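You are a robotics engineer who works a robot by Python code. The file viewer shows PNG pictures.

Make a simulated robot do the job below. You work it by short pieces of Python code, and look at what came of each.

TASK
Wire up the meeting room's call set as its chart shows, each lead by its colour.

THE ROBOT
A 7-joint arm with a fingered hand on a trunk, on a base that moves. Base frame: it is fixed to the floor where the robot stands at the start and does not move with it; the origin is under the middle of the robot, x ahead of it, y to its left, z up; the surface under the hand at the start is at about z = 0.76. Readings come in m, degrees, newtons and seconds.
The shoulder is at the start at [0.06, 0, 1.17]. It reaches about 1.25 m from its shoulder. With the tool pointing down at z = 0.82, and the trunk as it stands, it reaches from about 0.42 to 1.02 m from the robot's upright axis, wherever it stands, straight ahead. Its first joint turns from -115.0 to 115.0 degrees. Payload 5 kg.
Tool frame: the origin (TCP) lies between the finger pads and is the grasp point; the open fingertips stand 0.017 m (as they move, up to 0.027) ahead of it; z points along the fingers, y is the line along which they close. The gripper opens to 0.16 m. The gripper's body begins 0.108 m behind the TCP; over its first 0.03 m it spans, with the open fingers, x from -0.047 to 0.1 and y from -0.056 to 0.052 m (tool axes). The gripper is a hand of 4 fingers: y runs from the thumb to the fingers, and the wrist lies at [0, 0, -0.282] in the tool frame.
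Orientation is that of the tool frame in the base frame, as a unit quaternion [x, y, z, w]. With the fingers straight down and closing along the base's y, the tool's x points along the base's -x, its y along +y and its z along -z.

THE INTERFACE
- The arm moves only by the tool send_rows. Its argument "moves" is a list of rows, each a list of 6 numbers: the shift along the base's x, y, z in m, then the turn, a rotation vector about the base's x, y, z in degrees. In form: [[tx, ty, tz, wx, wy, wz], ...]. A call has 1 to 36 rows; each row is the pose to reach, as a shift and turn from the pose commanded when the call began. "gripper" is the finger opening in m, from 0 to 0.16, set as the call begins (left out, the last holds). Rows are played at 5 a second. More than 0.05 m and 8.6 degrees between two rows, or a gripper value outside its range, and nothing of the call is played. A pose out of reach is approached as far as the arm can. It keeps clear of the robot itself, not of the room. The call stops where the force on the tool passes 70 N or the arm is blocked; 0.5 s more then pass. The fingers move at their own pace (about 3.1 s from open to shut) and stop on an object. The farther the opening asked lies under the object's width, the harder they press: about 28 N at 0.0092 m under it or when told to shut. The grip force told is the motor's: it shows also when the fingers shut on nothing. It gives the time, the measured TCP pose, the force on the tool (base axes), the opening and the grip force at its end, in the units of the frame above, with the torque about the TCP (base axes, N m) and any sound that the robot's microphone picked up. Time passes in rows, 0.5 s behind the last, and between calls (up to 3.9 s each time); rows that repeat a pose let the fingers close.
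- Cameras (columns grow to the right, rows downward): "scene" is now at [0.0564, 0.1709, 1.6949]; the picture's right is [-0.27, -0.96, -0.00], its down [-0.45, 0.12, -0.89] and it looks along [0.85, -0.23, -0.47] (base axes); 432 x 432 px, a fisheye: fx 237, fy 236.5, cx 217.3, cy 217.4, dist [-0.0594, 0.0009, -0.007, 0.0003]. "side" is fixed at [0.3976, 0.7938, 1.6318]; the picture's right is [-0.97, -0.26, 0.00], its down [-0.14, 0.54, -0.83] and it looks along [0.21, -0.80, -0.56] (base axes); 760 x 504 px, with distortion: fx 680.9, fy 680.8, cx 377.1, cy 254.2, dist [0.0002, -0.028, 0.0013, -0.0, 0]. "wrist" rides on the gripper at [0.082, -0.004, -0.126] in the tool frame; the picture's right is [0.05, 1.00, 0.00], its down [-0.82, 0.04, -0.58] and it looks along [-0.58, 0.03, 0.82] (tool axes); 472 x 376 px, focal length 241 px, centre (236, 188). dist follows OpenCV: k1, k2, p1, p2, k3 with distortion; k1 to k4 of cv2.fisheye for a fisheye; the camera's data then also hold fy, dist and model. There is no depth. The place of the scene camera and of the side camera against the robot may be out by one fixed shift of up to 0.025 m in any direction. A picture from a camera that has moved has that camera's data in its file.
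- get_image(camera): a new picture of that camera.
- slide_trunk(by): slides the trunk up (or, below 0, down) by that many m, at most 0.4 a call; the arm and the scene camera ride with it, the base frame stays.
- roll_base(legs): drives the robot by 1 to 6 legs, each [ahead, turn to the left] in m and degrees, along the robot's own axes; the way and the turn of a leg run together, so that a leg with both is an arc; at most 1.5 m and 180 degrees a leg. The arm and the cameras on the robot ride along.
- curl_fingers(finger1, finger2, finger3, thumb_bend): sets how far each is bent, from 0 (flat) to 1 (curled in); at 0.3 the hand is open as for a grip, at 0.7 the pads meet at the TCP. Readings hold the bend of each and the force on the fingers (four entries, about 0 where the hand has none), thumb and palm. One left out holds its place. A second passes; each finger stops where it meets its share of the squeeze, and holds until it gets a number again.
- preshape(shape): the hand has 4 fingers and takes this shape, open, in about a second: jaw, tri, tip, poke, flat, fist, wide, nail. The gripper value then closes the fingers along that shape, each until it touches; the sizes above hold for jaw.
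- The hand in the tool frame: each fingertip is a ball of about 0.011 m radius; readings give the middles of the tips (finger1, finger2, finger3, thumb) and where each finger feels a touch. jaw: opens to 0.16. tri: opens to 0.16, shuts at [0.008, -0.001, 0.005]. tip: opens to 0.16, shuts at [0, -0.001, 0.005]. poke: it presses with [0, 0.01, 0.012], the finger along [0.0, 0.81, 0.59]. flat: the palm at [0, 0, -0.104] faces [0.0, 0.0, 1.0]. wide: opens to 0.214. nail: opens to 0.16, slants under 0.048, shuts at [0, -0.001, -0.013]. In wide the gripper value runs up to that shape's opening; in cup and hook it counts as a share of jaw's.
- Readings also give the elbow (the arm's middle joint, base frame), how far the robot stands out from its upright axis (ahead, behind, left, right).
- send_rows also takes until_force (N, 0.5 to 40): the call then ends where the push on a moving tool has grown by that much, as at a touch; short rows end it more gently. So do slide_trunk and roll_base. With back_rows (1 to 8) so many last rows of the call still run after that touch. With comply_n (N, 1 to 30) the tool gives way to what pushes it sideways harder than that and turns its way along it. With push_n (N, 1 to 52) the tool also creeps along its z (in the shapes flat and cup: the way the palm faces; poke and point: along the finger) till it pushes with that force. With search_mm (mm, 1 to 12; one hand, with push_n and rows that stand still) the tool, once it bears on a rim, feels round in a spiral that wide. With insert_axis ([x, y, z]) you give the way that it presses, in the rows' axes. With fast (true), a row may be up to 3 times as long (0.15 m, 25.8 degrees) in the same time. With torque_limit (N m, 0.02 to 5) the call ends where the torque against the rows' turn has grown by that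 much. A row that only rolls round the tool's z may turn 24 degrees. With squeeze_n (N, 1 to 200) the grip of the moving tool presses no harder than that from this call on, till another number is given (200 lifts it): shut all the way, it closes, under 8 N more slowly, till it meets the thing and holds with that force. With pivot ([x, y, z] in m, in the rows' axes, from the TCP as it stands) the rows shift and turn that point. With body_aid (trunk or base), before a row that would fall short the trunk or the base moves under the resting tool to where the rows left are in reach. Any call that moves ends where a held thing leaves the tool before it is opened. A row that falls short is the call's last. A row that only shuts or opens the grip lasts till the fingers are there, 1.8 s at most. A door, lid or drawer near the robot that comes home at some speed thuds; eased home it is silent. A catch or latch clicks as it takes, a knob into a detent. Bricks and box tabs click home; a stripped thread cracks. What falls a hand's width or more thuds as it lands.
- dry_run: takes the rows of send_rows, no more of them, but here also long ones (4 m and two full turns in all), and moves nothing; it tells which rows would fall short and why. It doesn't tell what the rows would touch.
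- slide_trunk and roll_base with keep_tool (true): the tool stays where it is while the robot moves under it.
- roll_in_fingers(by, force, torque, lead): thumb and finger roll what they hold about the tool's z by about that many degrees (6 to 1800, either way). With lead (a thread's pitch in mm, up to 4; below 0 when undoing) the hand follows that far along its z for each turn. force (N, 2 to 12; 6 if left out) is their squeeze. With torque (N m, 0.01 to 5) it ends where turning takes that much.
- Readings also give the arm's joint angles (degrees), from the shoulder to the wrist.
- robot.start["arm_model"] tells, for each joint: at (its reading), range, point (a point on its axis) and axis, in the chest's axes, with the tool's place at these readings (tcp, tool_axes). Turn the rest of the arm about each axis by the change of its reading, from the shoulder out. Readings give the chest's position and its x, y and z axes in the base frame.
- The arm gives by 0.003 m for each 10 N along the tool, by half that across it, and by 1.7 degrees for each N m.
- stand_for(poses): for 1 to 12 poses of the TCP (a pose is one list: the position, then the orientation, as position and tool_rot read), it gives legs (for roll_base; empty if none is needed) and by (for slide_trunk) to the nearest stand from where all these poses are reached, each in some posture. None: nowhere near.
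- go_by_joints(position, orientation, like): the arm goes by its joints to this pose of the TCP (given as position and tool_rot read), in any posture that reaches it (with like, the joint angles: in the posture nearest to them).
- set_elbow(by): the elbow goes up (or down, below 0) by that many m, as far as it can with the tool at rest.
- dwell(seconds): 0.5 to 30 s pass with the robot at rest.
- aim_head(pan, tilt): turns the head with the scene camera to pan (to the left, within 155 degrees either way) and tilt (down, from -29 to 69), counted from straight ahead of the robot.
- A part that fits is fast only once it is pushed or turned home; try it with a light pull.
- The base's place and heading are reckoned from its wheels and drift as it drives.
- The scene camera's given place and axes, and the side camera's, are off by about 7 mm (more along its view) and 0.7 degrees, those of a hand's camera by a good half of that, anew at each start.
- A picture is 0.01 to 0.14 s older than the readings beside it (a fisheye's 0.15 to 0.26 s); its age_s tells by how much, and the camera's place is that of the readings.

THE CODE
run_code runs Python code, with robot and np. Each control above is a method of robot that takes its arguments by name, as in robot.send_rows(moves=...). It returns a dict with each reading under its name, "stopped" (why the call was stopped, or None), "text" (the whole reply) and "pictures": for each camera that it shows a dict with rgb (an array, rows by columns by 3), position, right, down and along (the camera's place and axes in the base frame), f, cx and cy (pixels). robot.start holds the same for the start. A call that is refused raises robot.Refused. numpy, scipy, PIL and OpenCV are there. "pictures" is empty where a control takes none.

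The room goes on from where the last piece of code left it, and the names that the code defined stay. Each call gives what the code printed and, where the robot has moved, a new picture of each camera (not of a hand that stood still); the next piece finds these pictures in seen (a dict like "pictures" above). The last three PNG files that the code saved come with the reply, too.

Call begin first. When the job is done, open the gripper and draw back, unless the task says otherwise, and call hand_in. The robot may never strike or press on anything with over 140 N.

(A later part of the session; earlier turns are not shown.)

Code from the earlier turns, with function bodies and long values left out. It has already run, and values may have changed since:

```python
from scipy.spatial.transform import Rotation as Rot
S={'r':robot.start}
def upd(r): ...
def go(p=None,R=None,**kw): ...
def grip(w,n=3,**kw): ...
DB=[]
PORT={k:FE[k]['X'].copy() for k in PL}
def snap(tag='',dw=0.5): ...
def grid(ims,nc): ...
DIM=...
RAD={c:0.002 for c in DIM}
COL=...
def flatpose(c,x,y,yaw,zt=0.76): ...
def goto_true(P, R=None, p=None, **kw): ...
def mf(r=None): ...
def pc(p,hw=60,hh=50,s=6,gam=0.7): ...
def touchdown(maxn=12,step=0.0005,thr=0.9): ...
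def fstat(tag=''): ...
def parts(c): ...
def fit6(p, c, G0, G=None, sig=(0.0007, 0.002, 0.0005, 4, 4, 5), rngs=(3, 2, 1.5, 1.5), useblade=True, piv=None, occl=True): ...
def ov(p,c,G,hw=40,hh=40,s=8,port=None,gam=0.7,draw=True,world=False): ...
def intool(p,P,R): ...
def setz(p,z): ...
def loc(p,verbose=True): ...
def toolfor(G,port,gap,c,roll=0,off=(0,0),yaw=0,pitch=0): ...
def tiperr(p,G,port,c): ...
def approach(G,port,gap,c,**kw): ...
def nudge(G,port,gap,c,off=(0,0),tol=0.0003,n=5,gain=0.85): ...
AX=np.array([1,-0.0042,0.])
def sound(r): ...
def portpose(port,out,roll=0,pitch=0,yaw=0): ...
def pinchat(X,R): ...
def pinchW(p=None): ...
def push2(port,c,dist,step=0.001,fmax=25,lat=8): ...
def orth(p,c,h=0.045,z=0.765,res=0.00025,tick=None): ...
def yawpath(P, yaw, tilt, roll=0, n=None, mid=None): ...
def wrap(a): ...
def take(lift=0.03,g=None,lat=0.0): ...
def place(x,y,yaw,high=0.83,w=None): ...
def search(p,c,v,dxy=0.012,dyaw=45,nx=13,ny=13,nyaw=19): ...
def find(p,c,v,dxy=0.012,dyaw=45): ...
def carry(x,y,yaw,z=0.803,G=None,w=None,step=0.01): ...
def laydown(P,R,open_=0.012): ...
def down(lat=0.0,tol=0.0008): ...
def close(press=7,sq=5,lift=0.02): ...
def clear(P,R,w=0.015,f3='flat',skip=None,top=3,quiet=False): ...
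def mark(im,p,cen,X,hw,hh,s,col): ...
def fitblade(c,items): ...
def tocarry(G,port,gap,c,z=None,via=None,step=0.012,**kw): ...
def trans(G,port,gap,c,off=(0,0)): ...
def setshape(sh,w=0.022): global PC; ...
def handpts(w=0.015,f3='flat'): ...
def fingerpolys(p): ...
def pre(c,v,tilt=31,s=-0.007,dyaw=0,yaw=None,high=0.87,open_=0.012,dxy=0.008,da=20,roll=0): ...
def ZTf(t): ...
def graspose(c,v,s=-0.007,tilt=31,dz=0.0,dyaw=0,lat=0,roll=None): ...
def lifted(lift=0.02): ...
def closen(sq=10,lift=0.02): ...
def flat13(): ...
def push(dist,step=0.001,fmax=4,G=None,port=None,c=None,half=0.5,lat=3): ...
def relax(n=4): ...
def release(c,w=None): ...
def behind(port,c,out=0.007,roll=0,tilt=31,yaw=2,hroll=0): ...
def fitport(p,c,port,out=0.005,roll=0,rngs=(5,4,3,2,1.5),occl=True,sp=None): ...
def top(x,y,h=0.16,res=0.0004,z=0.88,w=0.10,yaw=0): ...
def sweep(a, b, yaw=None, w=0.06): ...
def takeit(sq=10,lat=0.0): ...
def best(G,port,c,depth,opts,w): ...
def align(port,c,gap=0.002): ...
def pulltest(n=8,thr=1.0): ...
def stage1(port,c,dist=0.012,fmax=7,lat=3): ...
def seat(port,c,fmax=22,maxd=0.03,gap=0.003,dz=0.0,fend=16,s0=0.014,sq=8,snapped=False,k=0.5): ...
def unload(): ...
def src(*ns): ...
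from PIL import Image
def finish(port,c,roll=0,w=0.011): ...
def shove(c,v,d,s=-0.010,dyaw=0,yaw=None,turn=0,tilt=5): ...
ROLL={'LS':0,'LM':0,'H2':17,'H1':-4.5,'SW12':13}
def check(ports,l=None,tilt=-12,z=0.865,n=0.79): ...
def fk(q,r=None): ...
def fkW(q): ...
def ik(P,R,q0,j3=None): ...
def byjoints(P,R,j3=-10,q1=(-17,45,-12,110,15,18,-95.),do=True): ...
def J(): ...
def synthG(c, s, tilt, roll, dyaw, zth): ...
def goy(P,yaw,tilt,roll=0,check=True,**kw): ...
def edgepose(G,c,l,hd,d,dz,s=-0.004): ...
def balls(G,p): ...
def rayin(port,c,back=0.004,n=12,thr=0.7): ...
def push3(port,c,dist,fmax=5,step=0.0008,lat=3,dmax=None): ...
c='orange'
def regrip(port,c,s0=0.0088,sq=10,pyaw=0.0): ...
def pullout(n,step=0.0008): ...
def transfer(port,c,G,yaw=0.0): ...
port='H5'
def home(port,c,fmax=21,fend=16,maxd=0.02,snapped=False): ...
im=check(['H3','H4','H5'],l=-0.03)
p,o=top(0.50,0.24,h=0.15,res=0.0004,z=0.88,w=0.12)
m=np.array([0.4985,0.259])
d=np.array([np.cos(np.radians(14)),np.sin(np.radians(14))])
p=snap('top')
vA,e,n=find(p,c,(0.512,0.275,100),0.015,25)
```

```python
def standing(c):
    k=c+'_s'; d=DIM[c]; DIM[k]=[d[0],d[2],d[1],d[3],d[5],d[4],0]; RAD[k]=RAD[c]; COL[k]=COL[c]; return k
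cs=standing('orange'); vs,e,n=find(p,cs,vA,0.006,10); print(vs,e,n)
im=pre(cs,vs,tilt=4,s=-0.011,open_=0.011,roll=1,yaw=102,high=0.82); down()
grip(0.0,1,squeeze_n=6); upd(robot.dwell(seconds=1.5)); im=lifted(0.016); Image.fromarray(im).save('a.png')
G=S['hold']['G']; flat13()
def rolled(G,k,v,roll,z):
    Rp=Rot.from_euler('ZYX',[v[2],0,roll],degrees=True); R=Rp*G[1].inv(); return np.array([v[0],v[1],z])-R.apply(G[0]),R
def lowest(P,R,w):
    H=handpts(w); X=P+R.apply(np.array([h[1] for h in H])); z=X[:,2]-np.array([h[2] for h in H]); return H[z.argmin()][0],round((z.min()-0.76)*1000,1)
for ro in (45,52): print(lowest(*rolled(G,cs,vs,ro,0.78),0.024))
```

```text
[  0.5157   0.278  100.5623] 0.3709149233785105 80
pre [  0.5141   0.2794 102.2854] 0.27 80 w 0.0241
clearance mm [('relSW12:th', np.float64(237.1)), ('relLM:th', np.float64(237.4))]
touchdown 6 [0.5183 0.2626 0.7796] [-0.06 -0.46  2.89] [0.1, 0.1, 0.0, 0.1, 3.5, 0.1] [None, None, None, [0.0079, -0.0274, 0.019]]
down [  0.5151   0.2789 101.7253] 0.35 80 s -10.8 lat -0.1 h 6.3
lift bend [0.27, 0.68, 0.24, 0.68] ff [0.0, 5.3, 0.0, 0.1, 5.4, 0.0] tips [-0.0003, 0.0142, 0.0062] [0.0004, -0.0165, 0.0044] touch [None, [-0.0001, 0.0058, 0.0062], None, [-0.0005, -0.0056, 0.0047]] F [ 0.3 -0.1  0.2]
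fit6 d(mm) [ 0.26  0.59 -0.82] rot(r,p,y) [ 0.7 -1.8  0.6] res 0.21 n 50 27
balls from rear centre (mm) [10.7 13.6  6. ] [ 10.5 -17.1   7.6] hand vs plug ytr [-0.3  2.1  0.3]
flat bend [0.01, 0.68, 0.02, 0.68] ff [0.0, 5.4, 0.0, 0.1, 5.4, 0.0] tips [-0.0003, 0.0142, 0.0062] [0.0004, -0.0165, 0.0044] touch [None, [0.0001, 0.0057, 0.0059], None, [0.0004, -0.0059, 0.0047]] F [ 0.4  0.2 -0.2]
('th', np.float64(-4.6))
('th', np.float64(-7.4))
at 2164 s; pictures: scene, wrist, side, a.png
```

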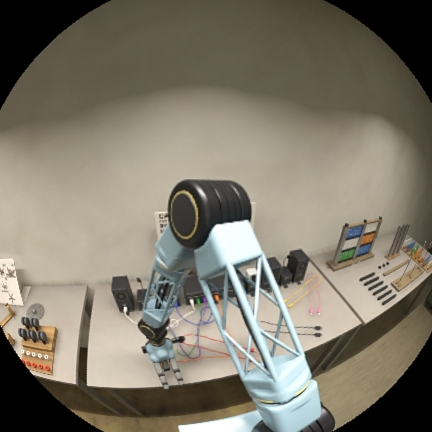

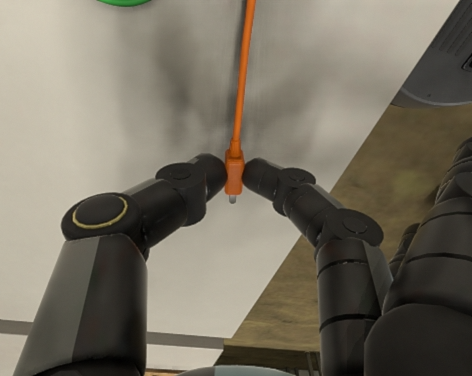

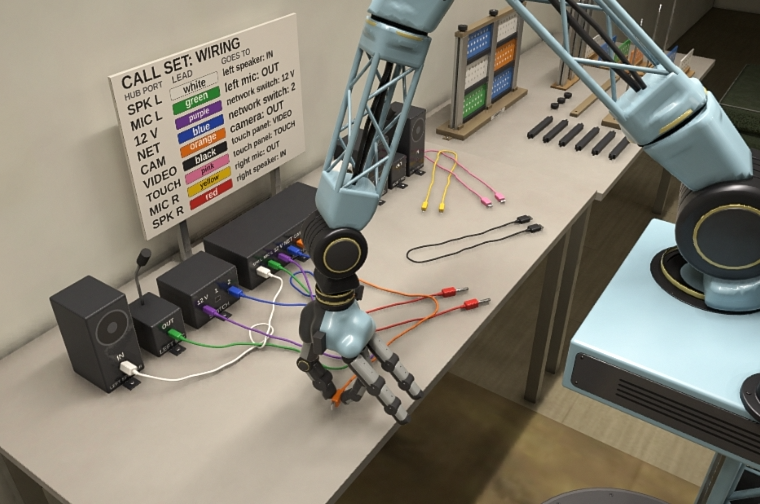

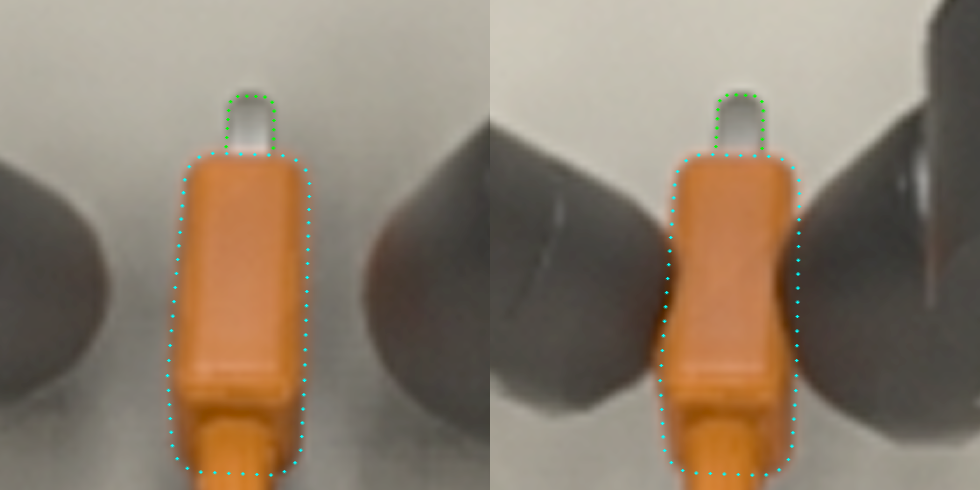

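```python
P,R=rolled(G,cs,vs,0,0.76+DIM[cs][2]/2); go(P+[0,0,0.003],R,step=0.004,hold=3,quiet=True); touchdown(12,0.0007)
ly=S['cmd'][1].apply([0,1,0]); ly[2]=0; ly/=np.linalg.norm(ly)
grip(0.018,2); go(S['cmd'][0]+[0,0,0.0008],quiet=True); grip(0.06,3); p=snap('tip'); vs,e,n=find(p,cs,vs,0.006,12); print(vs,e,n)
def topple(k,vs,p,side=-1):
    ly=np.r_[-np.sin(np.radians(vs[2])),np.cos(np.radians(vs[2])),0]; mid=flatpose(k,*vs)[0]+Rot.from_euler('z',vs[2],degrees=True).apply([-0.013,0,0])
    ball=p['pose'][0]+p['pose'][1].apply(p['tips'][1]); d=mid+ly*(DIM[k][1]/2+0.0105+0.0015)-ball; d[2]=0
    go(S['cmd'][0]+d,step=0.004,hold=1,quiet=True)
    go(S['cmd'][0]-ly*0.018+[0,0,0.0085],step=0.002,hold=1,quiet=True); go(S['cmd'][0]+ly*0.004+[0,0,0.03],step=0.01,hold=1,quiet=True)
    return snap('top'),vs-np.r_[ly[:2]*0.015,0]
p,v=topple(cs,vs,p)
vA,e,n=find(p,c,v,0.012,25); print(vA,e,n)
Image.fromarray(ov(p,c,flatpose(c,*vA),50,45,8,world=True)).save('a.png')
```

```text
touchdown 3 [0.5194 0.2603 0.7786] [ 0.09 -0.38  1.44] [0.0, 5.6, 0.0, 0.0, 5.8, 0.0] [None, [0.0, 0.0052, 0.0058], None, [-0.0002, -0.0058, 0.004]]
[  0.5162   0.2778 101.0065] 0.3545522919236867 81
[ 0.5298  0.2793 96.71  ] 0.23033528516468557 81
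at 2179 s; pictures: scene, wrist, side, a.png
```

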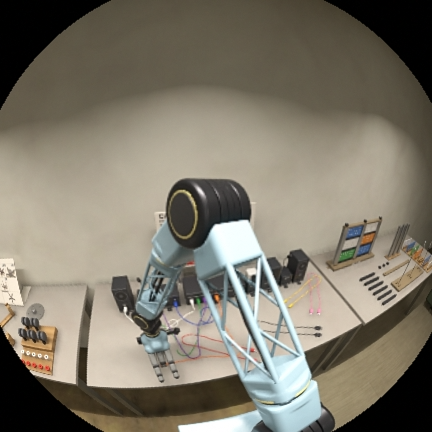

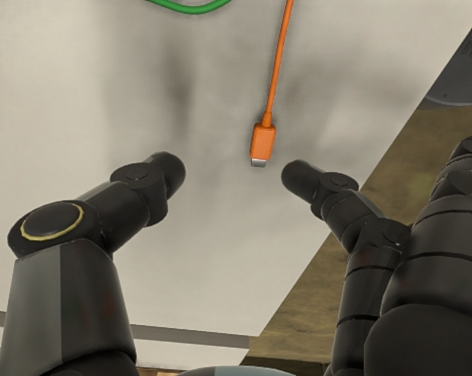

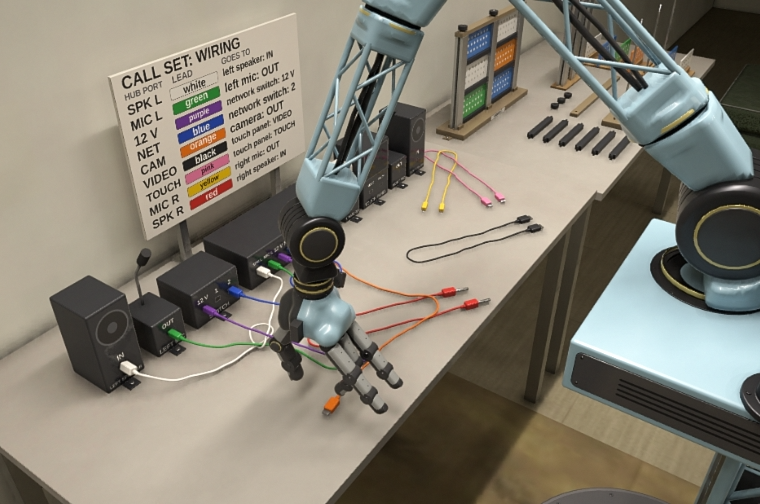

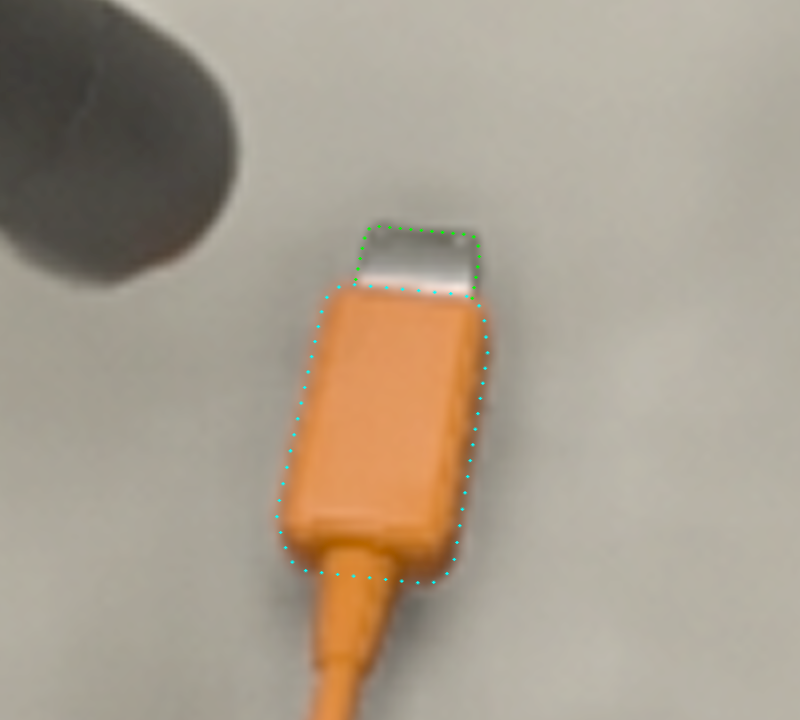

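```python
go(S['cmd'][0]+[0,0,0.025],step=0.02,quiet=True)
setshape('nail',0.027)
im=pre(c,vA,tilt=12,s=-0.0025,open_=0.011,roll=3.2,dyaw=4,yaw=100,high=0.84)
im=takeit(10); Image.fromarray(im).save('b.png')
G=S['hold']['G']; port='CAM'
best(G,'CAM',c,0.004,[(1,0,0),(2,0,0),(3,0,0)],0.014); J()
assert S['hold']['held']
for P,y in (((0.54,0.23,0.86),95),((0.60,0.10,1.06),50),((0.66,-0.10,1.10),5),((0.72,-0.22,1.0),3),((0.74,-0.25,0.90),3)):
    r=goy(P,y,4,0,step=0.015,astep=4,quiet=True,hold=2); print(P,mf().round(2),r['finger forces'][1],r['stopped'])
    if r['stopped'] or np.linalg.norm(mf())>2: raise Exception('pull')
J()
def lineup(port,c,**kw):
    p=tocarry(S['hold']['G'],port,0.07,c,z=0.84,step=0.01,**kw); J(); G=S['hold']['G']; balls(G,p)
    clear(*toolfor(G,port,-0.005,c,**kw),DIM[c][1]-0.002,skip=port,top=3)
    pA=trans(G,port,0.016,c); pB=trans(G,port,0.005,c); pC=nudge(G,port,0.002,c,n=3)
    return grid([ov(x,c,G,22,32,8,port=port,draw=d,gam=0.55) for x,d in((p,1),(pA,1),(pC,1),(pC,0))],4)
Image.fromarray(lineup(port,c,yaw=2,pitch=-1,roll=0)).save('a.png')
```

```text
pre [ 0.5294  0.2799 96.7582] 0.08 80 w 0.028
clearance mm [('relSW12:th', np.float64(204.1)), ('relLM:th', np.float64(208.8))]
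touchdown 3 [0.5315 0.2565 0.7621] [0.19 0.22 1.18] [0.0, 0.1, 0.0, 0.1, 1.4, 0.0] [None, None, None, [0.0083, -0.0253, -0.0017]]
down [ 0.5302  0.2792 96.9936] 0.17 80 s -2.7 lat 0.7 h 7.3
closed bend [0.13, 0.73, 0.27, 0.57] ff [3.7, 7.6, 0.0, 0.0, 7.6, 0.0] tips [0.0002, 0.015, -0.0119] [-0.0003, -0.021, -0.0134] touch [[0.0318, 0.111, 0.0039], [0.0009, 0.0071, -0.0118], None, [-0.0004, -0.0093, -0.0119]] F [-1.9 -0.7  2.9]
lift bend [0.26, 0.73, 0.27, 0.57] ff [0.1, 7.6, 0.0, 0.0, 7.6, 0.0] tips [0.0002, 0.015, -0.0119] [-0.0003, -0.021, -0.0134] touch [None, [0.0007, 0.0074, -0.0114], None, [-0.0002, -0.0092, -0.0113]] F [ 0.   0.8 -0.2]
fit6 d(mm) [ 0.42 -0.02  0.31] rot(r,p,y) [0.5 1.7 0.4] res 0.14 n 59 30
balls from rear centre (mm) [ 1.6 15.7  6.6] [  3.5 -20.2   6.4] hand vs plug ytr [ 3.6 13.7  2.7]
flat bend [0.01, 0.73, 0.0, 0.57] ff [0.0, 7.4, 0.1, 0.0, 7.5, 0.1] tips [0.0002, 0.015, -0.0119] [-0.0003, -0.021, -0.0134] touch [None, [-0.0002, 0.0065, -0.0115], None, [0.0001, -0.0102, -0.0125]] F [-0.3  0.1  0.1]
(1, 0, 0) clearance mm [('HUB:f3', np.float64(0.2)), ('TP:palm', np.float64(12.8))]
(2, 0, 0) clearance mm [('HUB:f3', np.float64(2.4)), ('TP:palm', np.float64(12.2))]
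(3, 0, 0) clearance mm [('HUB:f3', np.float64(4.6)), ('TP:palm', np.float64(11.5))]
joints [1.1, 48.3, 27.6, 121.4, -27.2, 17.4, -146.1]
(0.54, 0.23, 0.86) [ 0.14 -0.1   0.08] 7.4 None
(0.6, 0.1, 1.06) [0.19 0.1  0.28] 7.2 None
(0.66, -0.1, 1.1) [ 0.35 -0.36 -0.57] 7.3 None
(0.72, -0.22, 1.0) [ 0.71 -0.17 -0.25] 7.3 None
(0.74, -0.25, 0.9) [ 0.16 -0.05 -0.69] 7.1 None
joints [24.7, 43.5, 5.4, 96.4, -3.8, 36.6, -111.0]
carried bend [0.01, 0.73, 0.0, 0.57] ff [0.0, 7.0, 0.0, 0.1, 7.4, 0.0] tips [0.0002, 0.015, -0.0119] [-0.0003, -0.021, -0.0134] touch [None, [0.0013, 0.0075, -0.0116], None, [-0.0002, -0.0102, -0.0116]] F [-0.7 -1.1  0.9]
loc 8 shift [ 0.34 -0.08 -0.74] res 0.05 ['L_H8', 'H9', 'L_H9', 'CAM', 'L_CAM', 'TPV', 'N4_-1', 'N4_1']
fit6 d(mm) [ 0.33  0.12 -0.47] rot(r,p,y) [-1.5 -0.6  0.6] res 0.13 n 59 31
tip-port mm [-70.03  -1.15  -0.17] ypr [ 1.6  1.1 -2.3]
joints [30.7, 52.8, 10.9, 96.8, -0.6, 21.4, -119.0]
balls from rear centre (mm) [ 1.7 15.6  8. ] [  3.5 -20.4   6.4] hand vs plug ytr [ 3.3 11.6  4.9]
clearance mm [('HUB:f3', np.float64(-0.2)), ('TP:palm', np.float64(5.8)), ('CAMhead:f3', np.float64(12.8))]
tip-port mm [-15.8   -0.21  -0.33] ypr [ 1.7  1.3 -2.3]
tip-port mm [-5.07 -0.13  0.64] ypr [ 1.8  1.4 -2.3]
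tip-port mm [-1.76  0.44 -0.44] ypr [ 1.7  1.4 -2.3]
tip-port mm [-1.82 -0.55  0.23] ypr [ 1.7  1.4 -2.4]
tip-port mm [-2.38  0.66 -0.28] ypr [ 1.7  1.4 -2.3]
at 2232 s; pictures: scene, wrist, side, b.png, a.png
```

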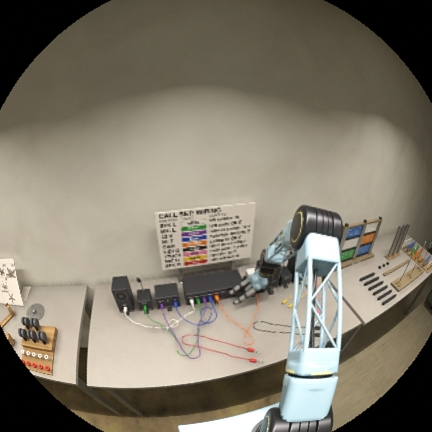

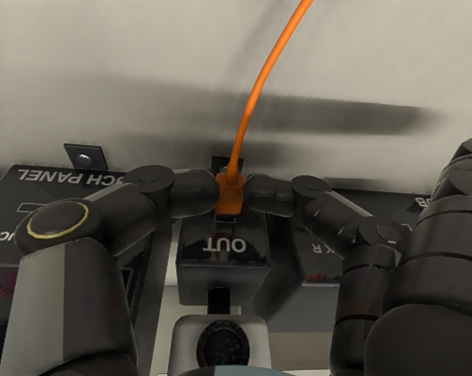

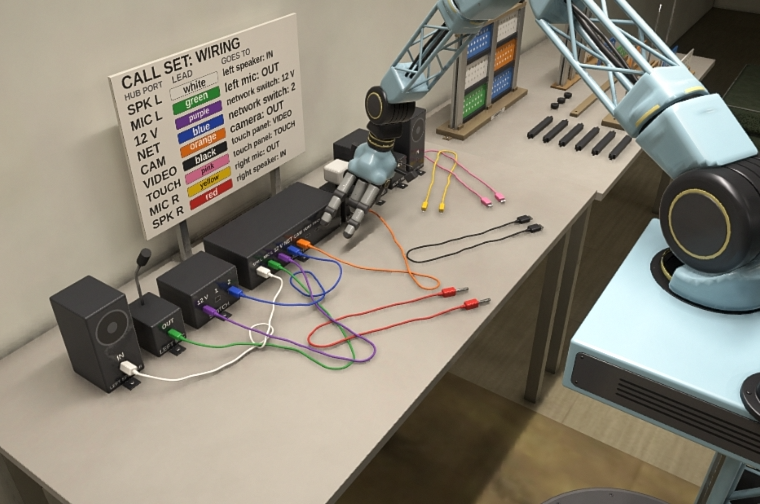

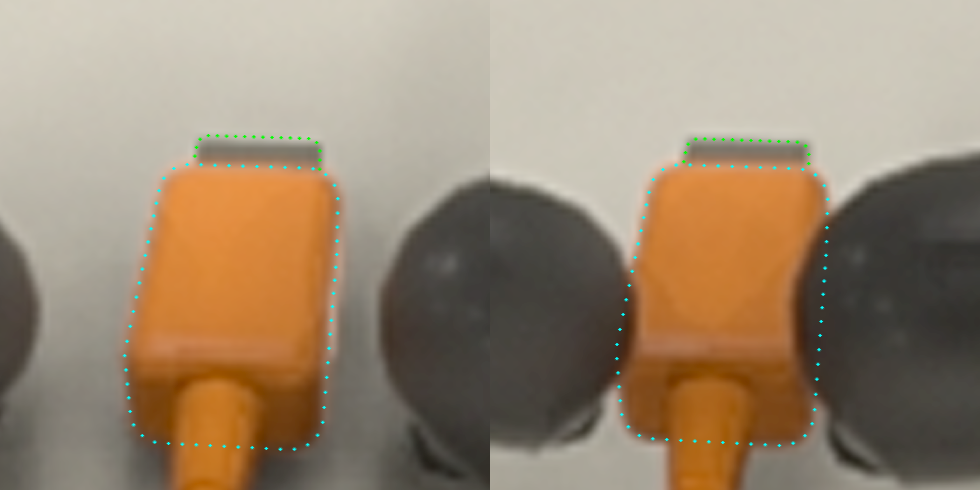

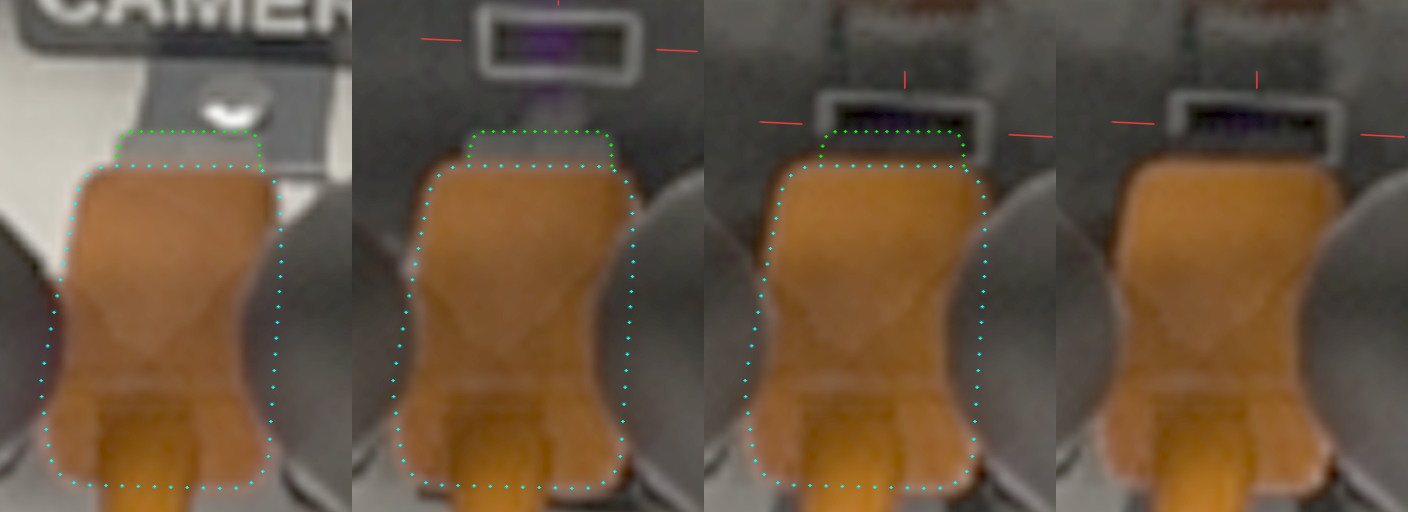

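```python
def square(port,c,**kw):
    G=S['hold']['G']; p=DB[-1]; P,R=toolfor(G,port,0.005,c,**kw); goto_true(P,R,p=p,step=0.003,astep=1.0,hold=2,quiet=True)
    p=snap('app'); loc(p,False); tiperr(p,G,port,c); return nudge(G,port,0.002,c,n=4,gain=0.6,tol=0.00035)
p=square(port,c,yaw=2.8,pitch=0.5,roll=0)
e,im=push3(port,c,0.011,fmax=7,dmax=6); Image.fromarray(im).save('a.png')
ok=pulltest(n=10,thr=0.8); print(ok)
p=snap('in'); loc(p,False); b=fitport(p,c,port,0.005,0)
if ok and b[0]<0.0062:
    release(c,DIM[c][1]+0.007)
    im=behind(port,c,0.005,roll=0); Image.fromarray(im).save('b.png'); J()
```

```text
tip-port mm [-5.25  0.07 -0.32] ypr [3.  0.2 0.2]
tip-port mm [-2.95 -0.55  0.3 ] ypr [2.9 0.1 0.2]
tip-port mm [-2.55  0.39 -0.03] ypr [2.9 0.1 0.2]
tip-port mm [-2.43  0.34 -0.26] ypr [2.9 0.1 0.2]
-1.3:[0.2 0.1 -0.1] f2 7.0 th 7.3 | 0.3:[-0.2 0.0 -0.5] f2 7.2 th 7.3 | 0.3:[0.1 0.1 -0.1] f2 7.2 th 7.2 | 2.3:[-0.9 -0.1 -0.3] f2 7.0 th 7.5 | 3.0:[-1.8 -0.1 -0.2] f2 7.3 th 7.3 | 2.1:[-2.9 -0.2 0.2] f2 7.3 th 7.7 | 2.4:[-3.1 -0.0 0.5] f2 7.5 th 7.6 | 2.7:[-3.5 0.1 0.6] f2 7.7 th 7.5 | 2.8:[-3.3 0.1 0.5] f2 7.5 th 7.5 | 4.8:[-5.0 0.2 0.8] f2 8.0 th 7.4 | 5.2:[-6.0 0.2 1.0] f2 7.9 th 7.4 | 5.4:[-7.0 -0.1 1.4] f2 7.7 th 7.6
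tip-port mm [ 5.22 -0.52  1.38] ypr [2.9 0.1 0.2]
 bend [0.01, 0.73, 0.0, 0.57] ff [0.1, 7.8, 0.0, 0.0, 7.7, 0.0] tips [0.0002, 0.015, -0.0119] [-0.0003, -0.021, -0.0134] touch [None, [0.0013, 0.0074, -0.0109], None, [-0.0002, -0.01, -0.0122]] F [-7.1 -0.4  1.2]
pull [np.float64(-6.4), np.float64(-4.7), np.float64(-1.8), np.float64(-1.1), np.float64(1.8)]
True
fitport CAM out mm 5.1 roll -0.7 pitch -0.5 yaw 4.1 res 0.18 59
open bend [0.02, 0.7, 0.01, 0.55] ff [0.1, 0.1, 0.0, 0.1, 0.0, 0.1] tips [0.0005, 0.022, -0.0123] [-0.0004, -0.0236, -0.0141] touch None F [-0.   0.2 -0. ]
loc 8 shift [ 1.32  0.34 -0.64] res 0.08 ['H6', 'H7', 'L_CAM', 'TPT', 'N3_-1', 'N4_-1', 'N5_-1', 'N5_1']
fitport CAM out mm 5.5 roll 0.1 pitch 0.1 yaw -2.5 res 0.14 62
joints [38.2, 51.8, 19.7, 103.7, 1.0, -1.0, -122.3]
at 2270 s; pictures: scene, wrist, side, a.png, b.png
```

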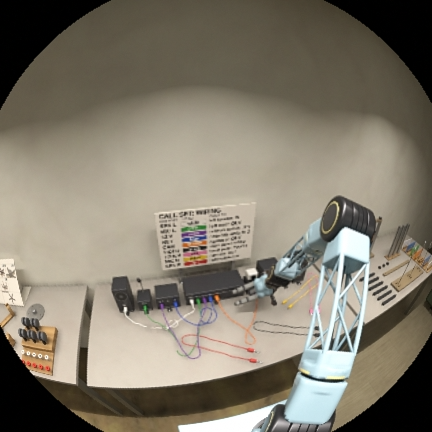

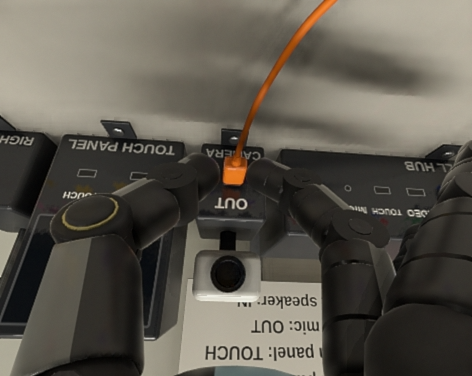

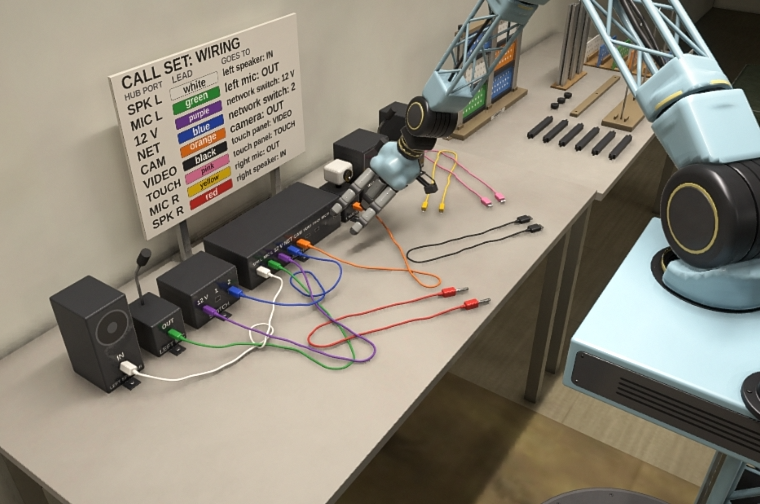

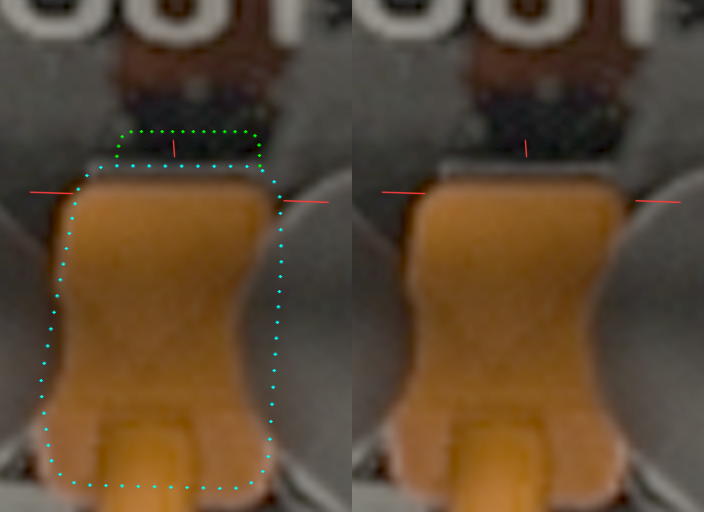

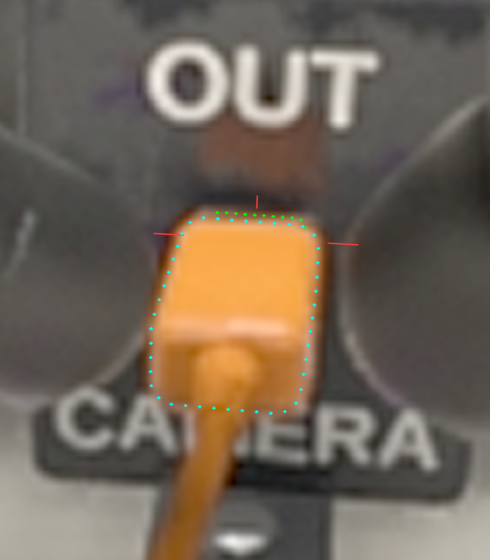

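```python
im=regrip(port,c,s0=0.0105)
sn,im=home(port,c); print(sn); Image.fromarray(im).save('a.png')
if sn:
    im=finish(port,c,0); ROLL['CAM']=0
    im=check(['CAM']); Image.fromarray(im).save('b.png')
    goy([0.62,-0.35,0.9],0,0,0,quiet=True)
    p,o=top(0.52,-0.42,h=0.16,res=0.0004,z=0.88,w=0.12); Image.fromarray(o).save('c.png'); J()
    BL=[find(p,'black',v)[0] for v in ((0.510,-0.483,-120),(0.472,-0.460,-120))]; print(BL)
```

```text
e [-0.2 -0.1  0.2] [0.1 0.1 0.1]
caged bend [0.02, 0.68, 0.01, 0.68] ff [0.1, 0.0, 0.0, 0.0, 0.0, 0.0] tips [0.0004, 0.0156, 0.006] [-0.0006, -0.0166, 0.005] touch None F [0.1 0.1 0.1]
on relief bend [0.14, 0.69, 0.21, 0.7] ff [0.0, 3.8, 0.1, 0.0, 4.6, 0.1] tips [0.0, 0.0116, 0.0068] [-0.0002, -0.0131, 0.0048] touch [None, [-0.001, 0.0038, 0.0066], None, [-0.002, -0.0025, 0.0079]] F [-1.1 -0.1 -0.1]
flat bend [0.15, 0.69, 0.0, 0.7] ff [0.0, 3.9, 0.1, 0.1, 4.6, 0.0] tips [0.0, 0.0116, 0.0068] [-0.0002, -0.0131, 0.0048] touch [None, [-0.0012, 0.0044, 0.0069], None, [-0.0021, -0.0028, 0.0084]] F [-0.9 -0.3  0.1]
fitport CAM out mm 6.2 roll -1.6 pitch 0.7 yaw -2.1 res 0.09 33
balls from rear centre (mm) [-10.6   9.9  -0.6] [ -9.8 -14.8   0.5] hand vs plug ytr [ 4.  30.3  1.5]
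-44:[-2.5 0.0 0.2] | -44:[-5.4 -0.1 -0.3] | -43:[-6.1 -0.1 -0.0] | -44:[-7.1 -0.1 -0.1] | -42:[-8.9 -0.2 0.1] | -42:[-10.6 -0.0 0.1] | -42:[-11.6 -0.4 -0.1] | -39:[-8.8 -0.3 -0.1]['heard: snap'] | -38:[-9.1 -0.3 0.4] | -38:[-8.9 -0.4 -0.3] | -38:[-11.2 -1.6 0.8] | -37:[-13.1 -0.9 0.6] | -37:[-14.2 -1.2 0.6] | -37:[-15.5 0.1 0.5] | -36:[-18.6 0.0 0.9]
end bend [0.15, 0.69, 0.0, 0.7] ff [0.0, 7.0, 0.0, 0.0, 9.6, 0.0] tips [-0.0005, 0.0131, 0.0067] [-0.0002, -0.0124, 0.004] touch [None, [-0.0021, 0.0056, 0.0083], None, [-0.0037, -0.0048, 0.0079]] F [-18.6   0.    0.9]
pinch [-36.8  -1.5   0.2]
True
fitport CAM out mm -0.4 roll -0.8 pitch -0.7 yaw -0.8 res 0.11 76
loc: too few 1
fitport CAM out mm -0.9 roll -4.0 pitch -0.1 yaw -1.8 res 0.15 77
joints [42.6, 38.9, 0.1, 109.8, -0.1, 31.3, -132.6]
[array([   0.509 ,   -0.4821, -120.2774]), array([   0.4713,   -0.459 , -120.3217])]
at 2313 s; pictures: scene, wrist, side, a.png, b.png, c.png
```

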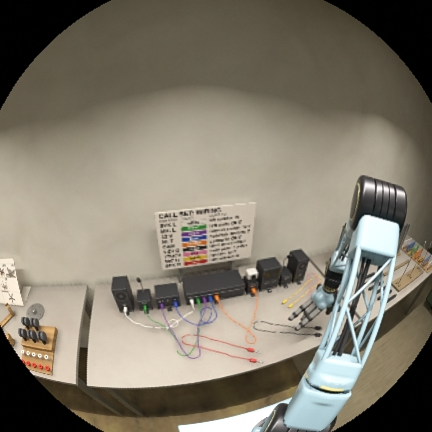

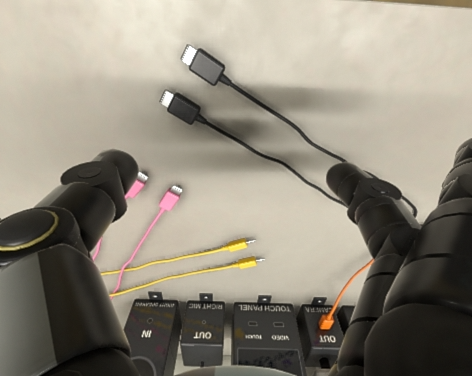

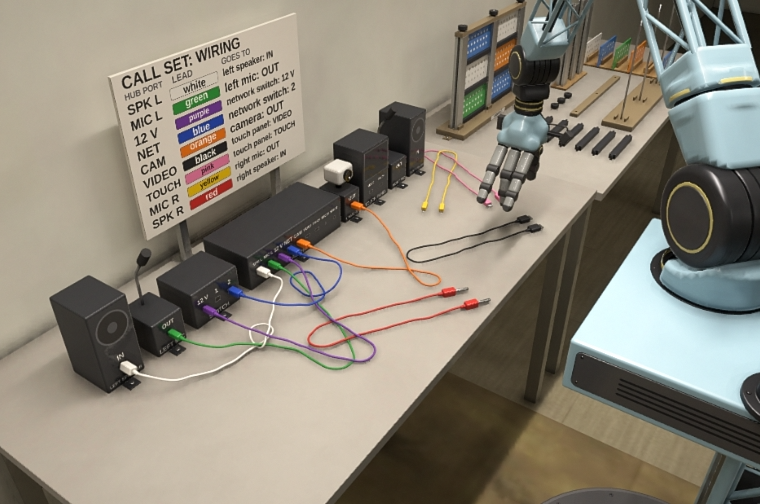

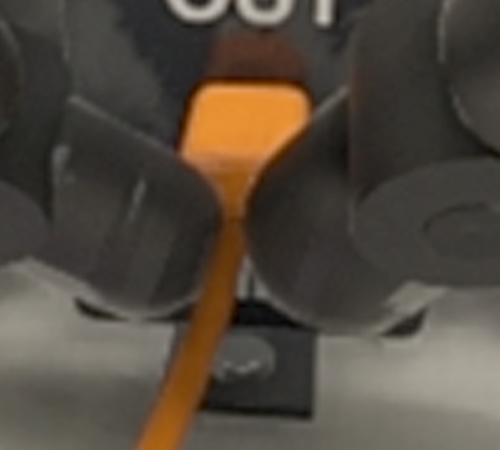

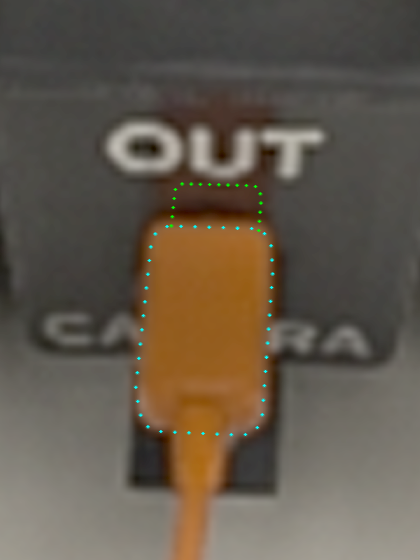

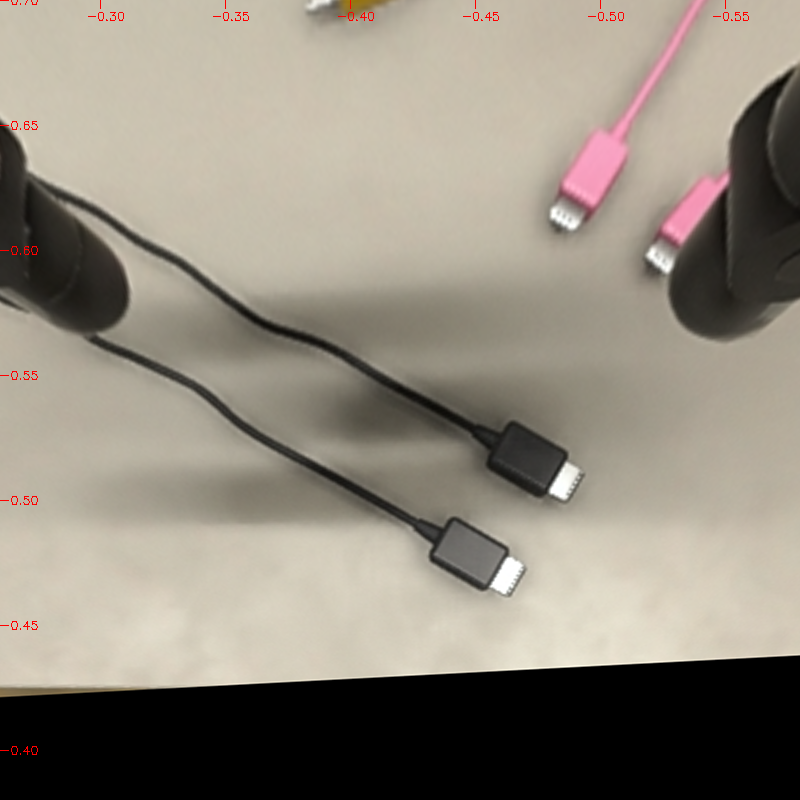

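```python
c='black'
goy([0.52,-0.45,0.87],-120,0,0,quiet=True,gripper=0.031); J()
vU,im=shove(c,BL[0],(0.029,-0.012),s=-0.012,yaw=-120); Image.fromarray(im).save('a.png')
go(S['cmd'][0]+[0,0,0.025],step=0.02,quiet=True)
setshape('nail',0.030)
im=pre(c,BL[1],tilt=12,s=-0.0025,open_=0.011,roll=3.2,dyaw=4,yaw=-116,high=0.84); J()
im=takeit(10); Image.fromarray(im).save('b.png')
G=S['hold']['G']; port='TPV'
best(G,port,c,0.004,[(1,0,0),(2,0,0),(3,0,0)],0.017)
```

```text
joints [22.6, 45.2, -29.1, 106.4, 34.5, 37.7, -42.6]
pre [   0.5083   -0.484  -120.1506] 0.05 67 w 0.0311
clearance mm [('RS:f1', np.float64(211.2)), ('RM:f1', np.float64(212.1))]
touchdown 5 [ 0.5169 -0.4702  0.7789] [ 0.17 -0.12  1.07] [0.0, 0.0, 0.0, 0.0, 0.9, 0.0] [None, None, None, [0.0066, -0.033, 0.0177]]
[ 0.1 -0.5  0. ] None
now [   0.5377   -0.4967 -111.6524] 0.08 67
pre [   0.4649   -0.4576 -123.1115] 0.09 66 w 0.0299
clearance mm [('RM:f1', np.float64(249.4)), ('RS:f1', np.float64(251.3))]
joints [19.4, 49.6, -27.0, 115.0, 34.2, 16.2, -43.0]
touchdown 1 [ 0.479  -0.4387  0.761 ] [-0.18  0.14  2.42] [0.0, 0.1, 0.0, 0.0, 3.0, 0.0] [None, None, None, [0.0077, -0.0271, -0.0021]]
down [   0.4655   -0.4564 -123.1141] 0.12 66 s -2.9 lat -0.0 h 7.5
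closed bend [0.14, 0.72, 0.27, 0.56] ff [3.9, 8.0, 0.1, 0.1, 8.0, 0.0] tips [0.0001, 0.0166, -0.0117] [-0.0008, -0.021, -0.0138] touch [[0.0323, 0.1104, 0.0036], [-0.0007, 0.0086, -0.0116], None, [0.0003, -0.0111, -0.0124]] F [ 1.6 -0.7  2.9]
lift bend [0.27, 0.72, 0.27, 0.56] ff [0.0, 8.2, 0.0, 0.0, 8.3, 0.0] tips [0.0001, 0.0166, -0.0117] [-0.0008, -0.021, -0.0138] touch [None, [0.0001, 0.0096, -0.0105], None, [-0.0001, -0.0116, -0.012]] F [ 0.4 -0.1 -1.6]
fit6 d(mm) [-0.25 -0.75  0.4 ] rot(r,p,y) [1.4 0.6 1.4] res 0.08 n 40 35
balls from rear centre (mm) [ 2.6 17.3  6.3] [  4.  -20.3   7.2] hand vs plug ytr [ 2.7 12.3  1.7]
flat bend [0.01, 0.72, 0.01, 0.56] ff [0.0, 8.1, 0.1, 0.0, 8.3, 0.0] tips [0.0001, 0.0166, -0.0117] [-0.0008, -0.021, -0.0138] touch [None, [-0.0005, 0.0096, -0.011], None, [-0.0006, -0.0116, -0.012]] F [ 0.1 -0.1 -0.1]
(1, 0, 0) clearance mm [('HUB:f3', np.float64(-2.8)), ('CAM:f3', np.float64(-0.9))]
(2, 0, 0) clearance mm [('HUB:f3', np.float64(-0.6)), ('CAM:f3', np.float64(0.9))]
(3, 0, 0) clearance mm [('HUB:f3', np.float64(1.6)), ('CAM:f3', np.float64(2.6))]
at 2356 s; pictures: scene, wrist, side, a.png, b.png
```

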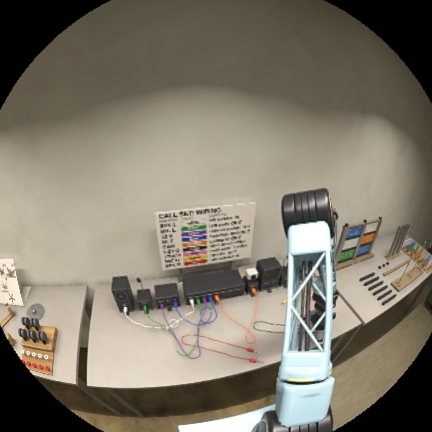

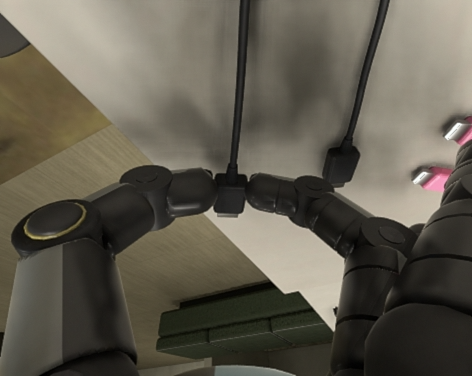

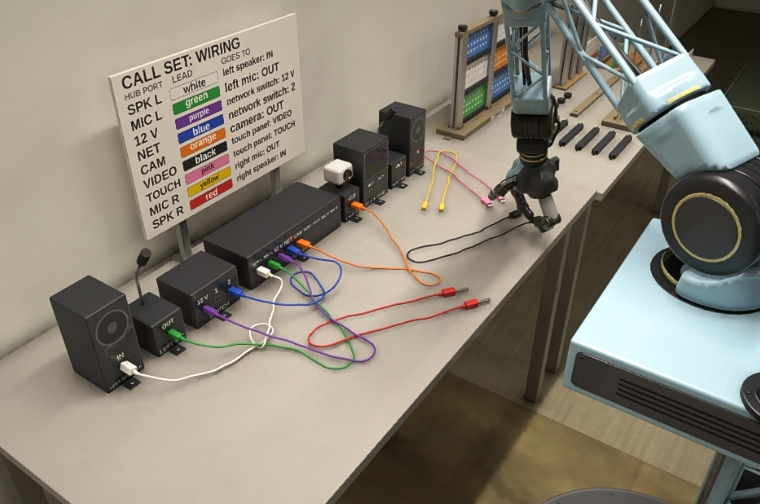

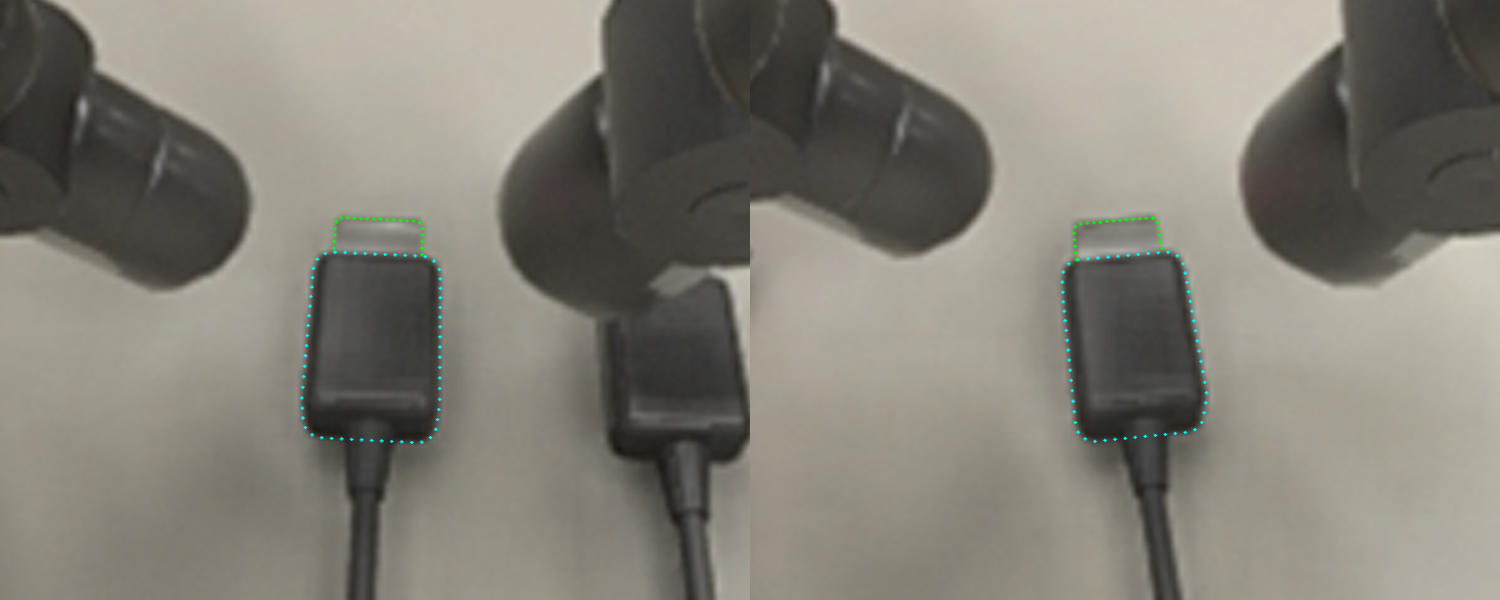

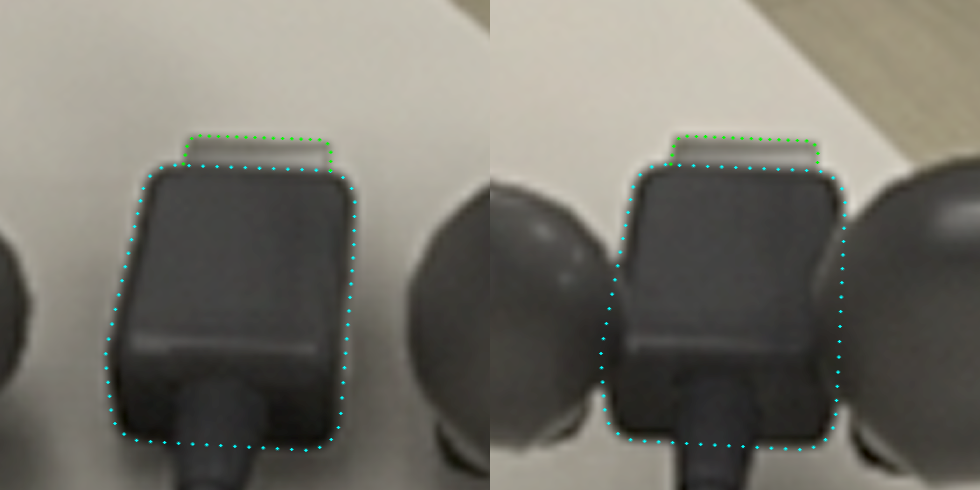

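```python
for P,y in (((0.49,-0.42,0.84),-115),((0.56,-0.36,0.93),-60),((0.66,-0.31,0.93),0),((0.72,-0.31,0.87),5)):
    r=goy(P,y,3,0,step=0.012,astep=4,quiet=True,hold=2); print(P,mf().round(2),r['finger forces'][1],r['stopped'])
    if r['stopped'] or np.linalg.norm(mf())>2: raise Exception('pull')
J()
Image.fromarray(lineup(port,c,yaw=4,pitch=-1,roll=0)).save('a.png')
```

```text
(0.49, -0.42, 0.84) [ 0.05  0.17 -0.02] 8.2 None
(0.56, -0.36, 0.93) [-0.1  -0.07 -0.13] 8.1 None
(0.66, -0.31, 0.93) [ 0.3  -0.05  0.14] 8.0 None
(0.72, -0.31, 0.87) [ 0.19 -0.38  0.08] 8.1 None
joints [26.9, 46.6, 1.5, 94.5, 0.8, 36.4, -121.3]
carried bend [0.01, 0.72, 0.0, 0.56] ff [0.0, 8.0, 0.0, 0.0, 8.1, 0.0] tips [0.0001, 0.0166, -0.0117] [-0.0008, -0.021, -0.0138] touch [None, [0.0018, 0.0087, -0.0111], None, [0.0004, -0.0114, -0.0115]] F [-0.5  0.3  0.4]
loc 8 shift [ 0.45  0.44 -0.64] res 0.05 ['L_CAM', 'TPV', 'L_TPV', 'TPT', 'L_TPT', 'N4_-1', 'N5_-1', 'N5_1']
fit6 d(mm) [ 0.   -0.74  0.07] rot(r,p,y) [1.4 0.5 1.7] res 0.07 n 42 35
tip-port mm [-70.77  -0.76  -0.86] ypr [ 3.8 -1.  -0.2]
joints [33.6, 55.1, 8.1, 90.1, 2.6, 27.0, -127.7]
balls from rear centre (mm) [ 2.5 17.3  6.6] [  3.6 -20.3   7.5] hand vs plug ytr [ 2.4 12.2  1.8]
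clearance mm [('HUB:f3', np.float64(2.1)), ('CAM:f3', np.float64(2.5)), ('CAMhead:f3', np.float64(4.4))]
tip-port mm [-14.39  -0.12   0.44] ypr [ 3.8 -1.  -0.2]
tip-port mm [-5.27  0.07  0.38] ypr [ 3.8 -0.9 -0.2]
tip-port mm [-3.15 -0.48 -0.84] ypr [ 3.8 -1.  -0.2]
tip-port mm [-1.65  0.05 -0.29] ypr [ 3.8 -1.  -0.2]
at 2377 s; pictures: scene, wrist, side, a.png
```

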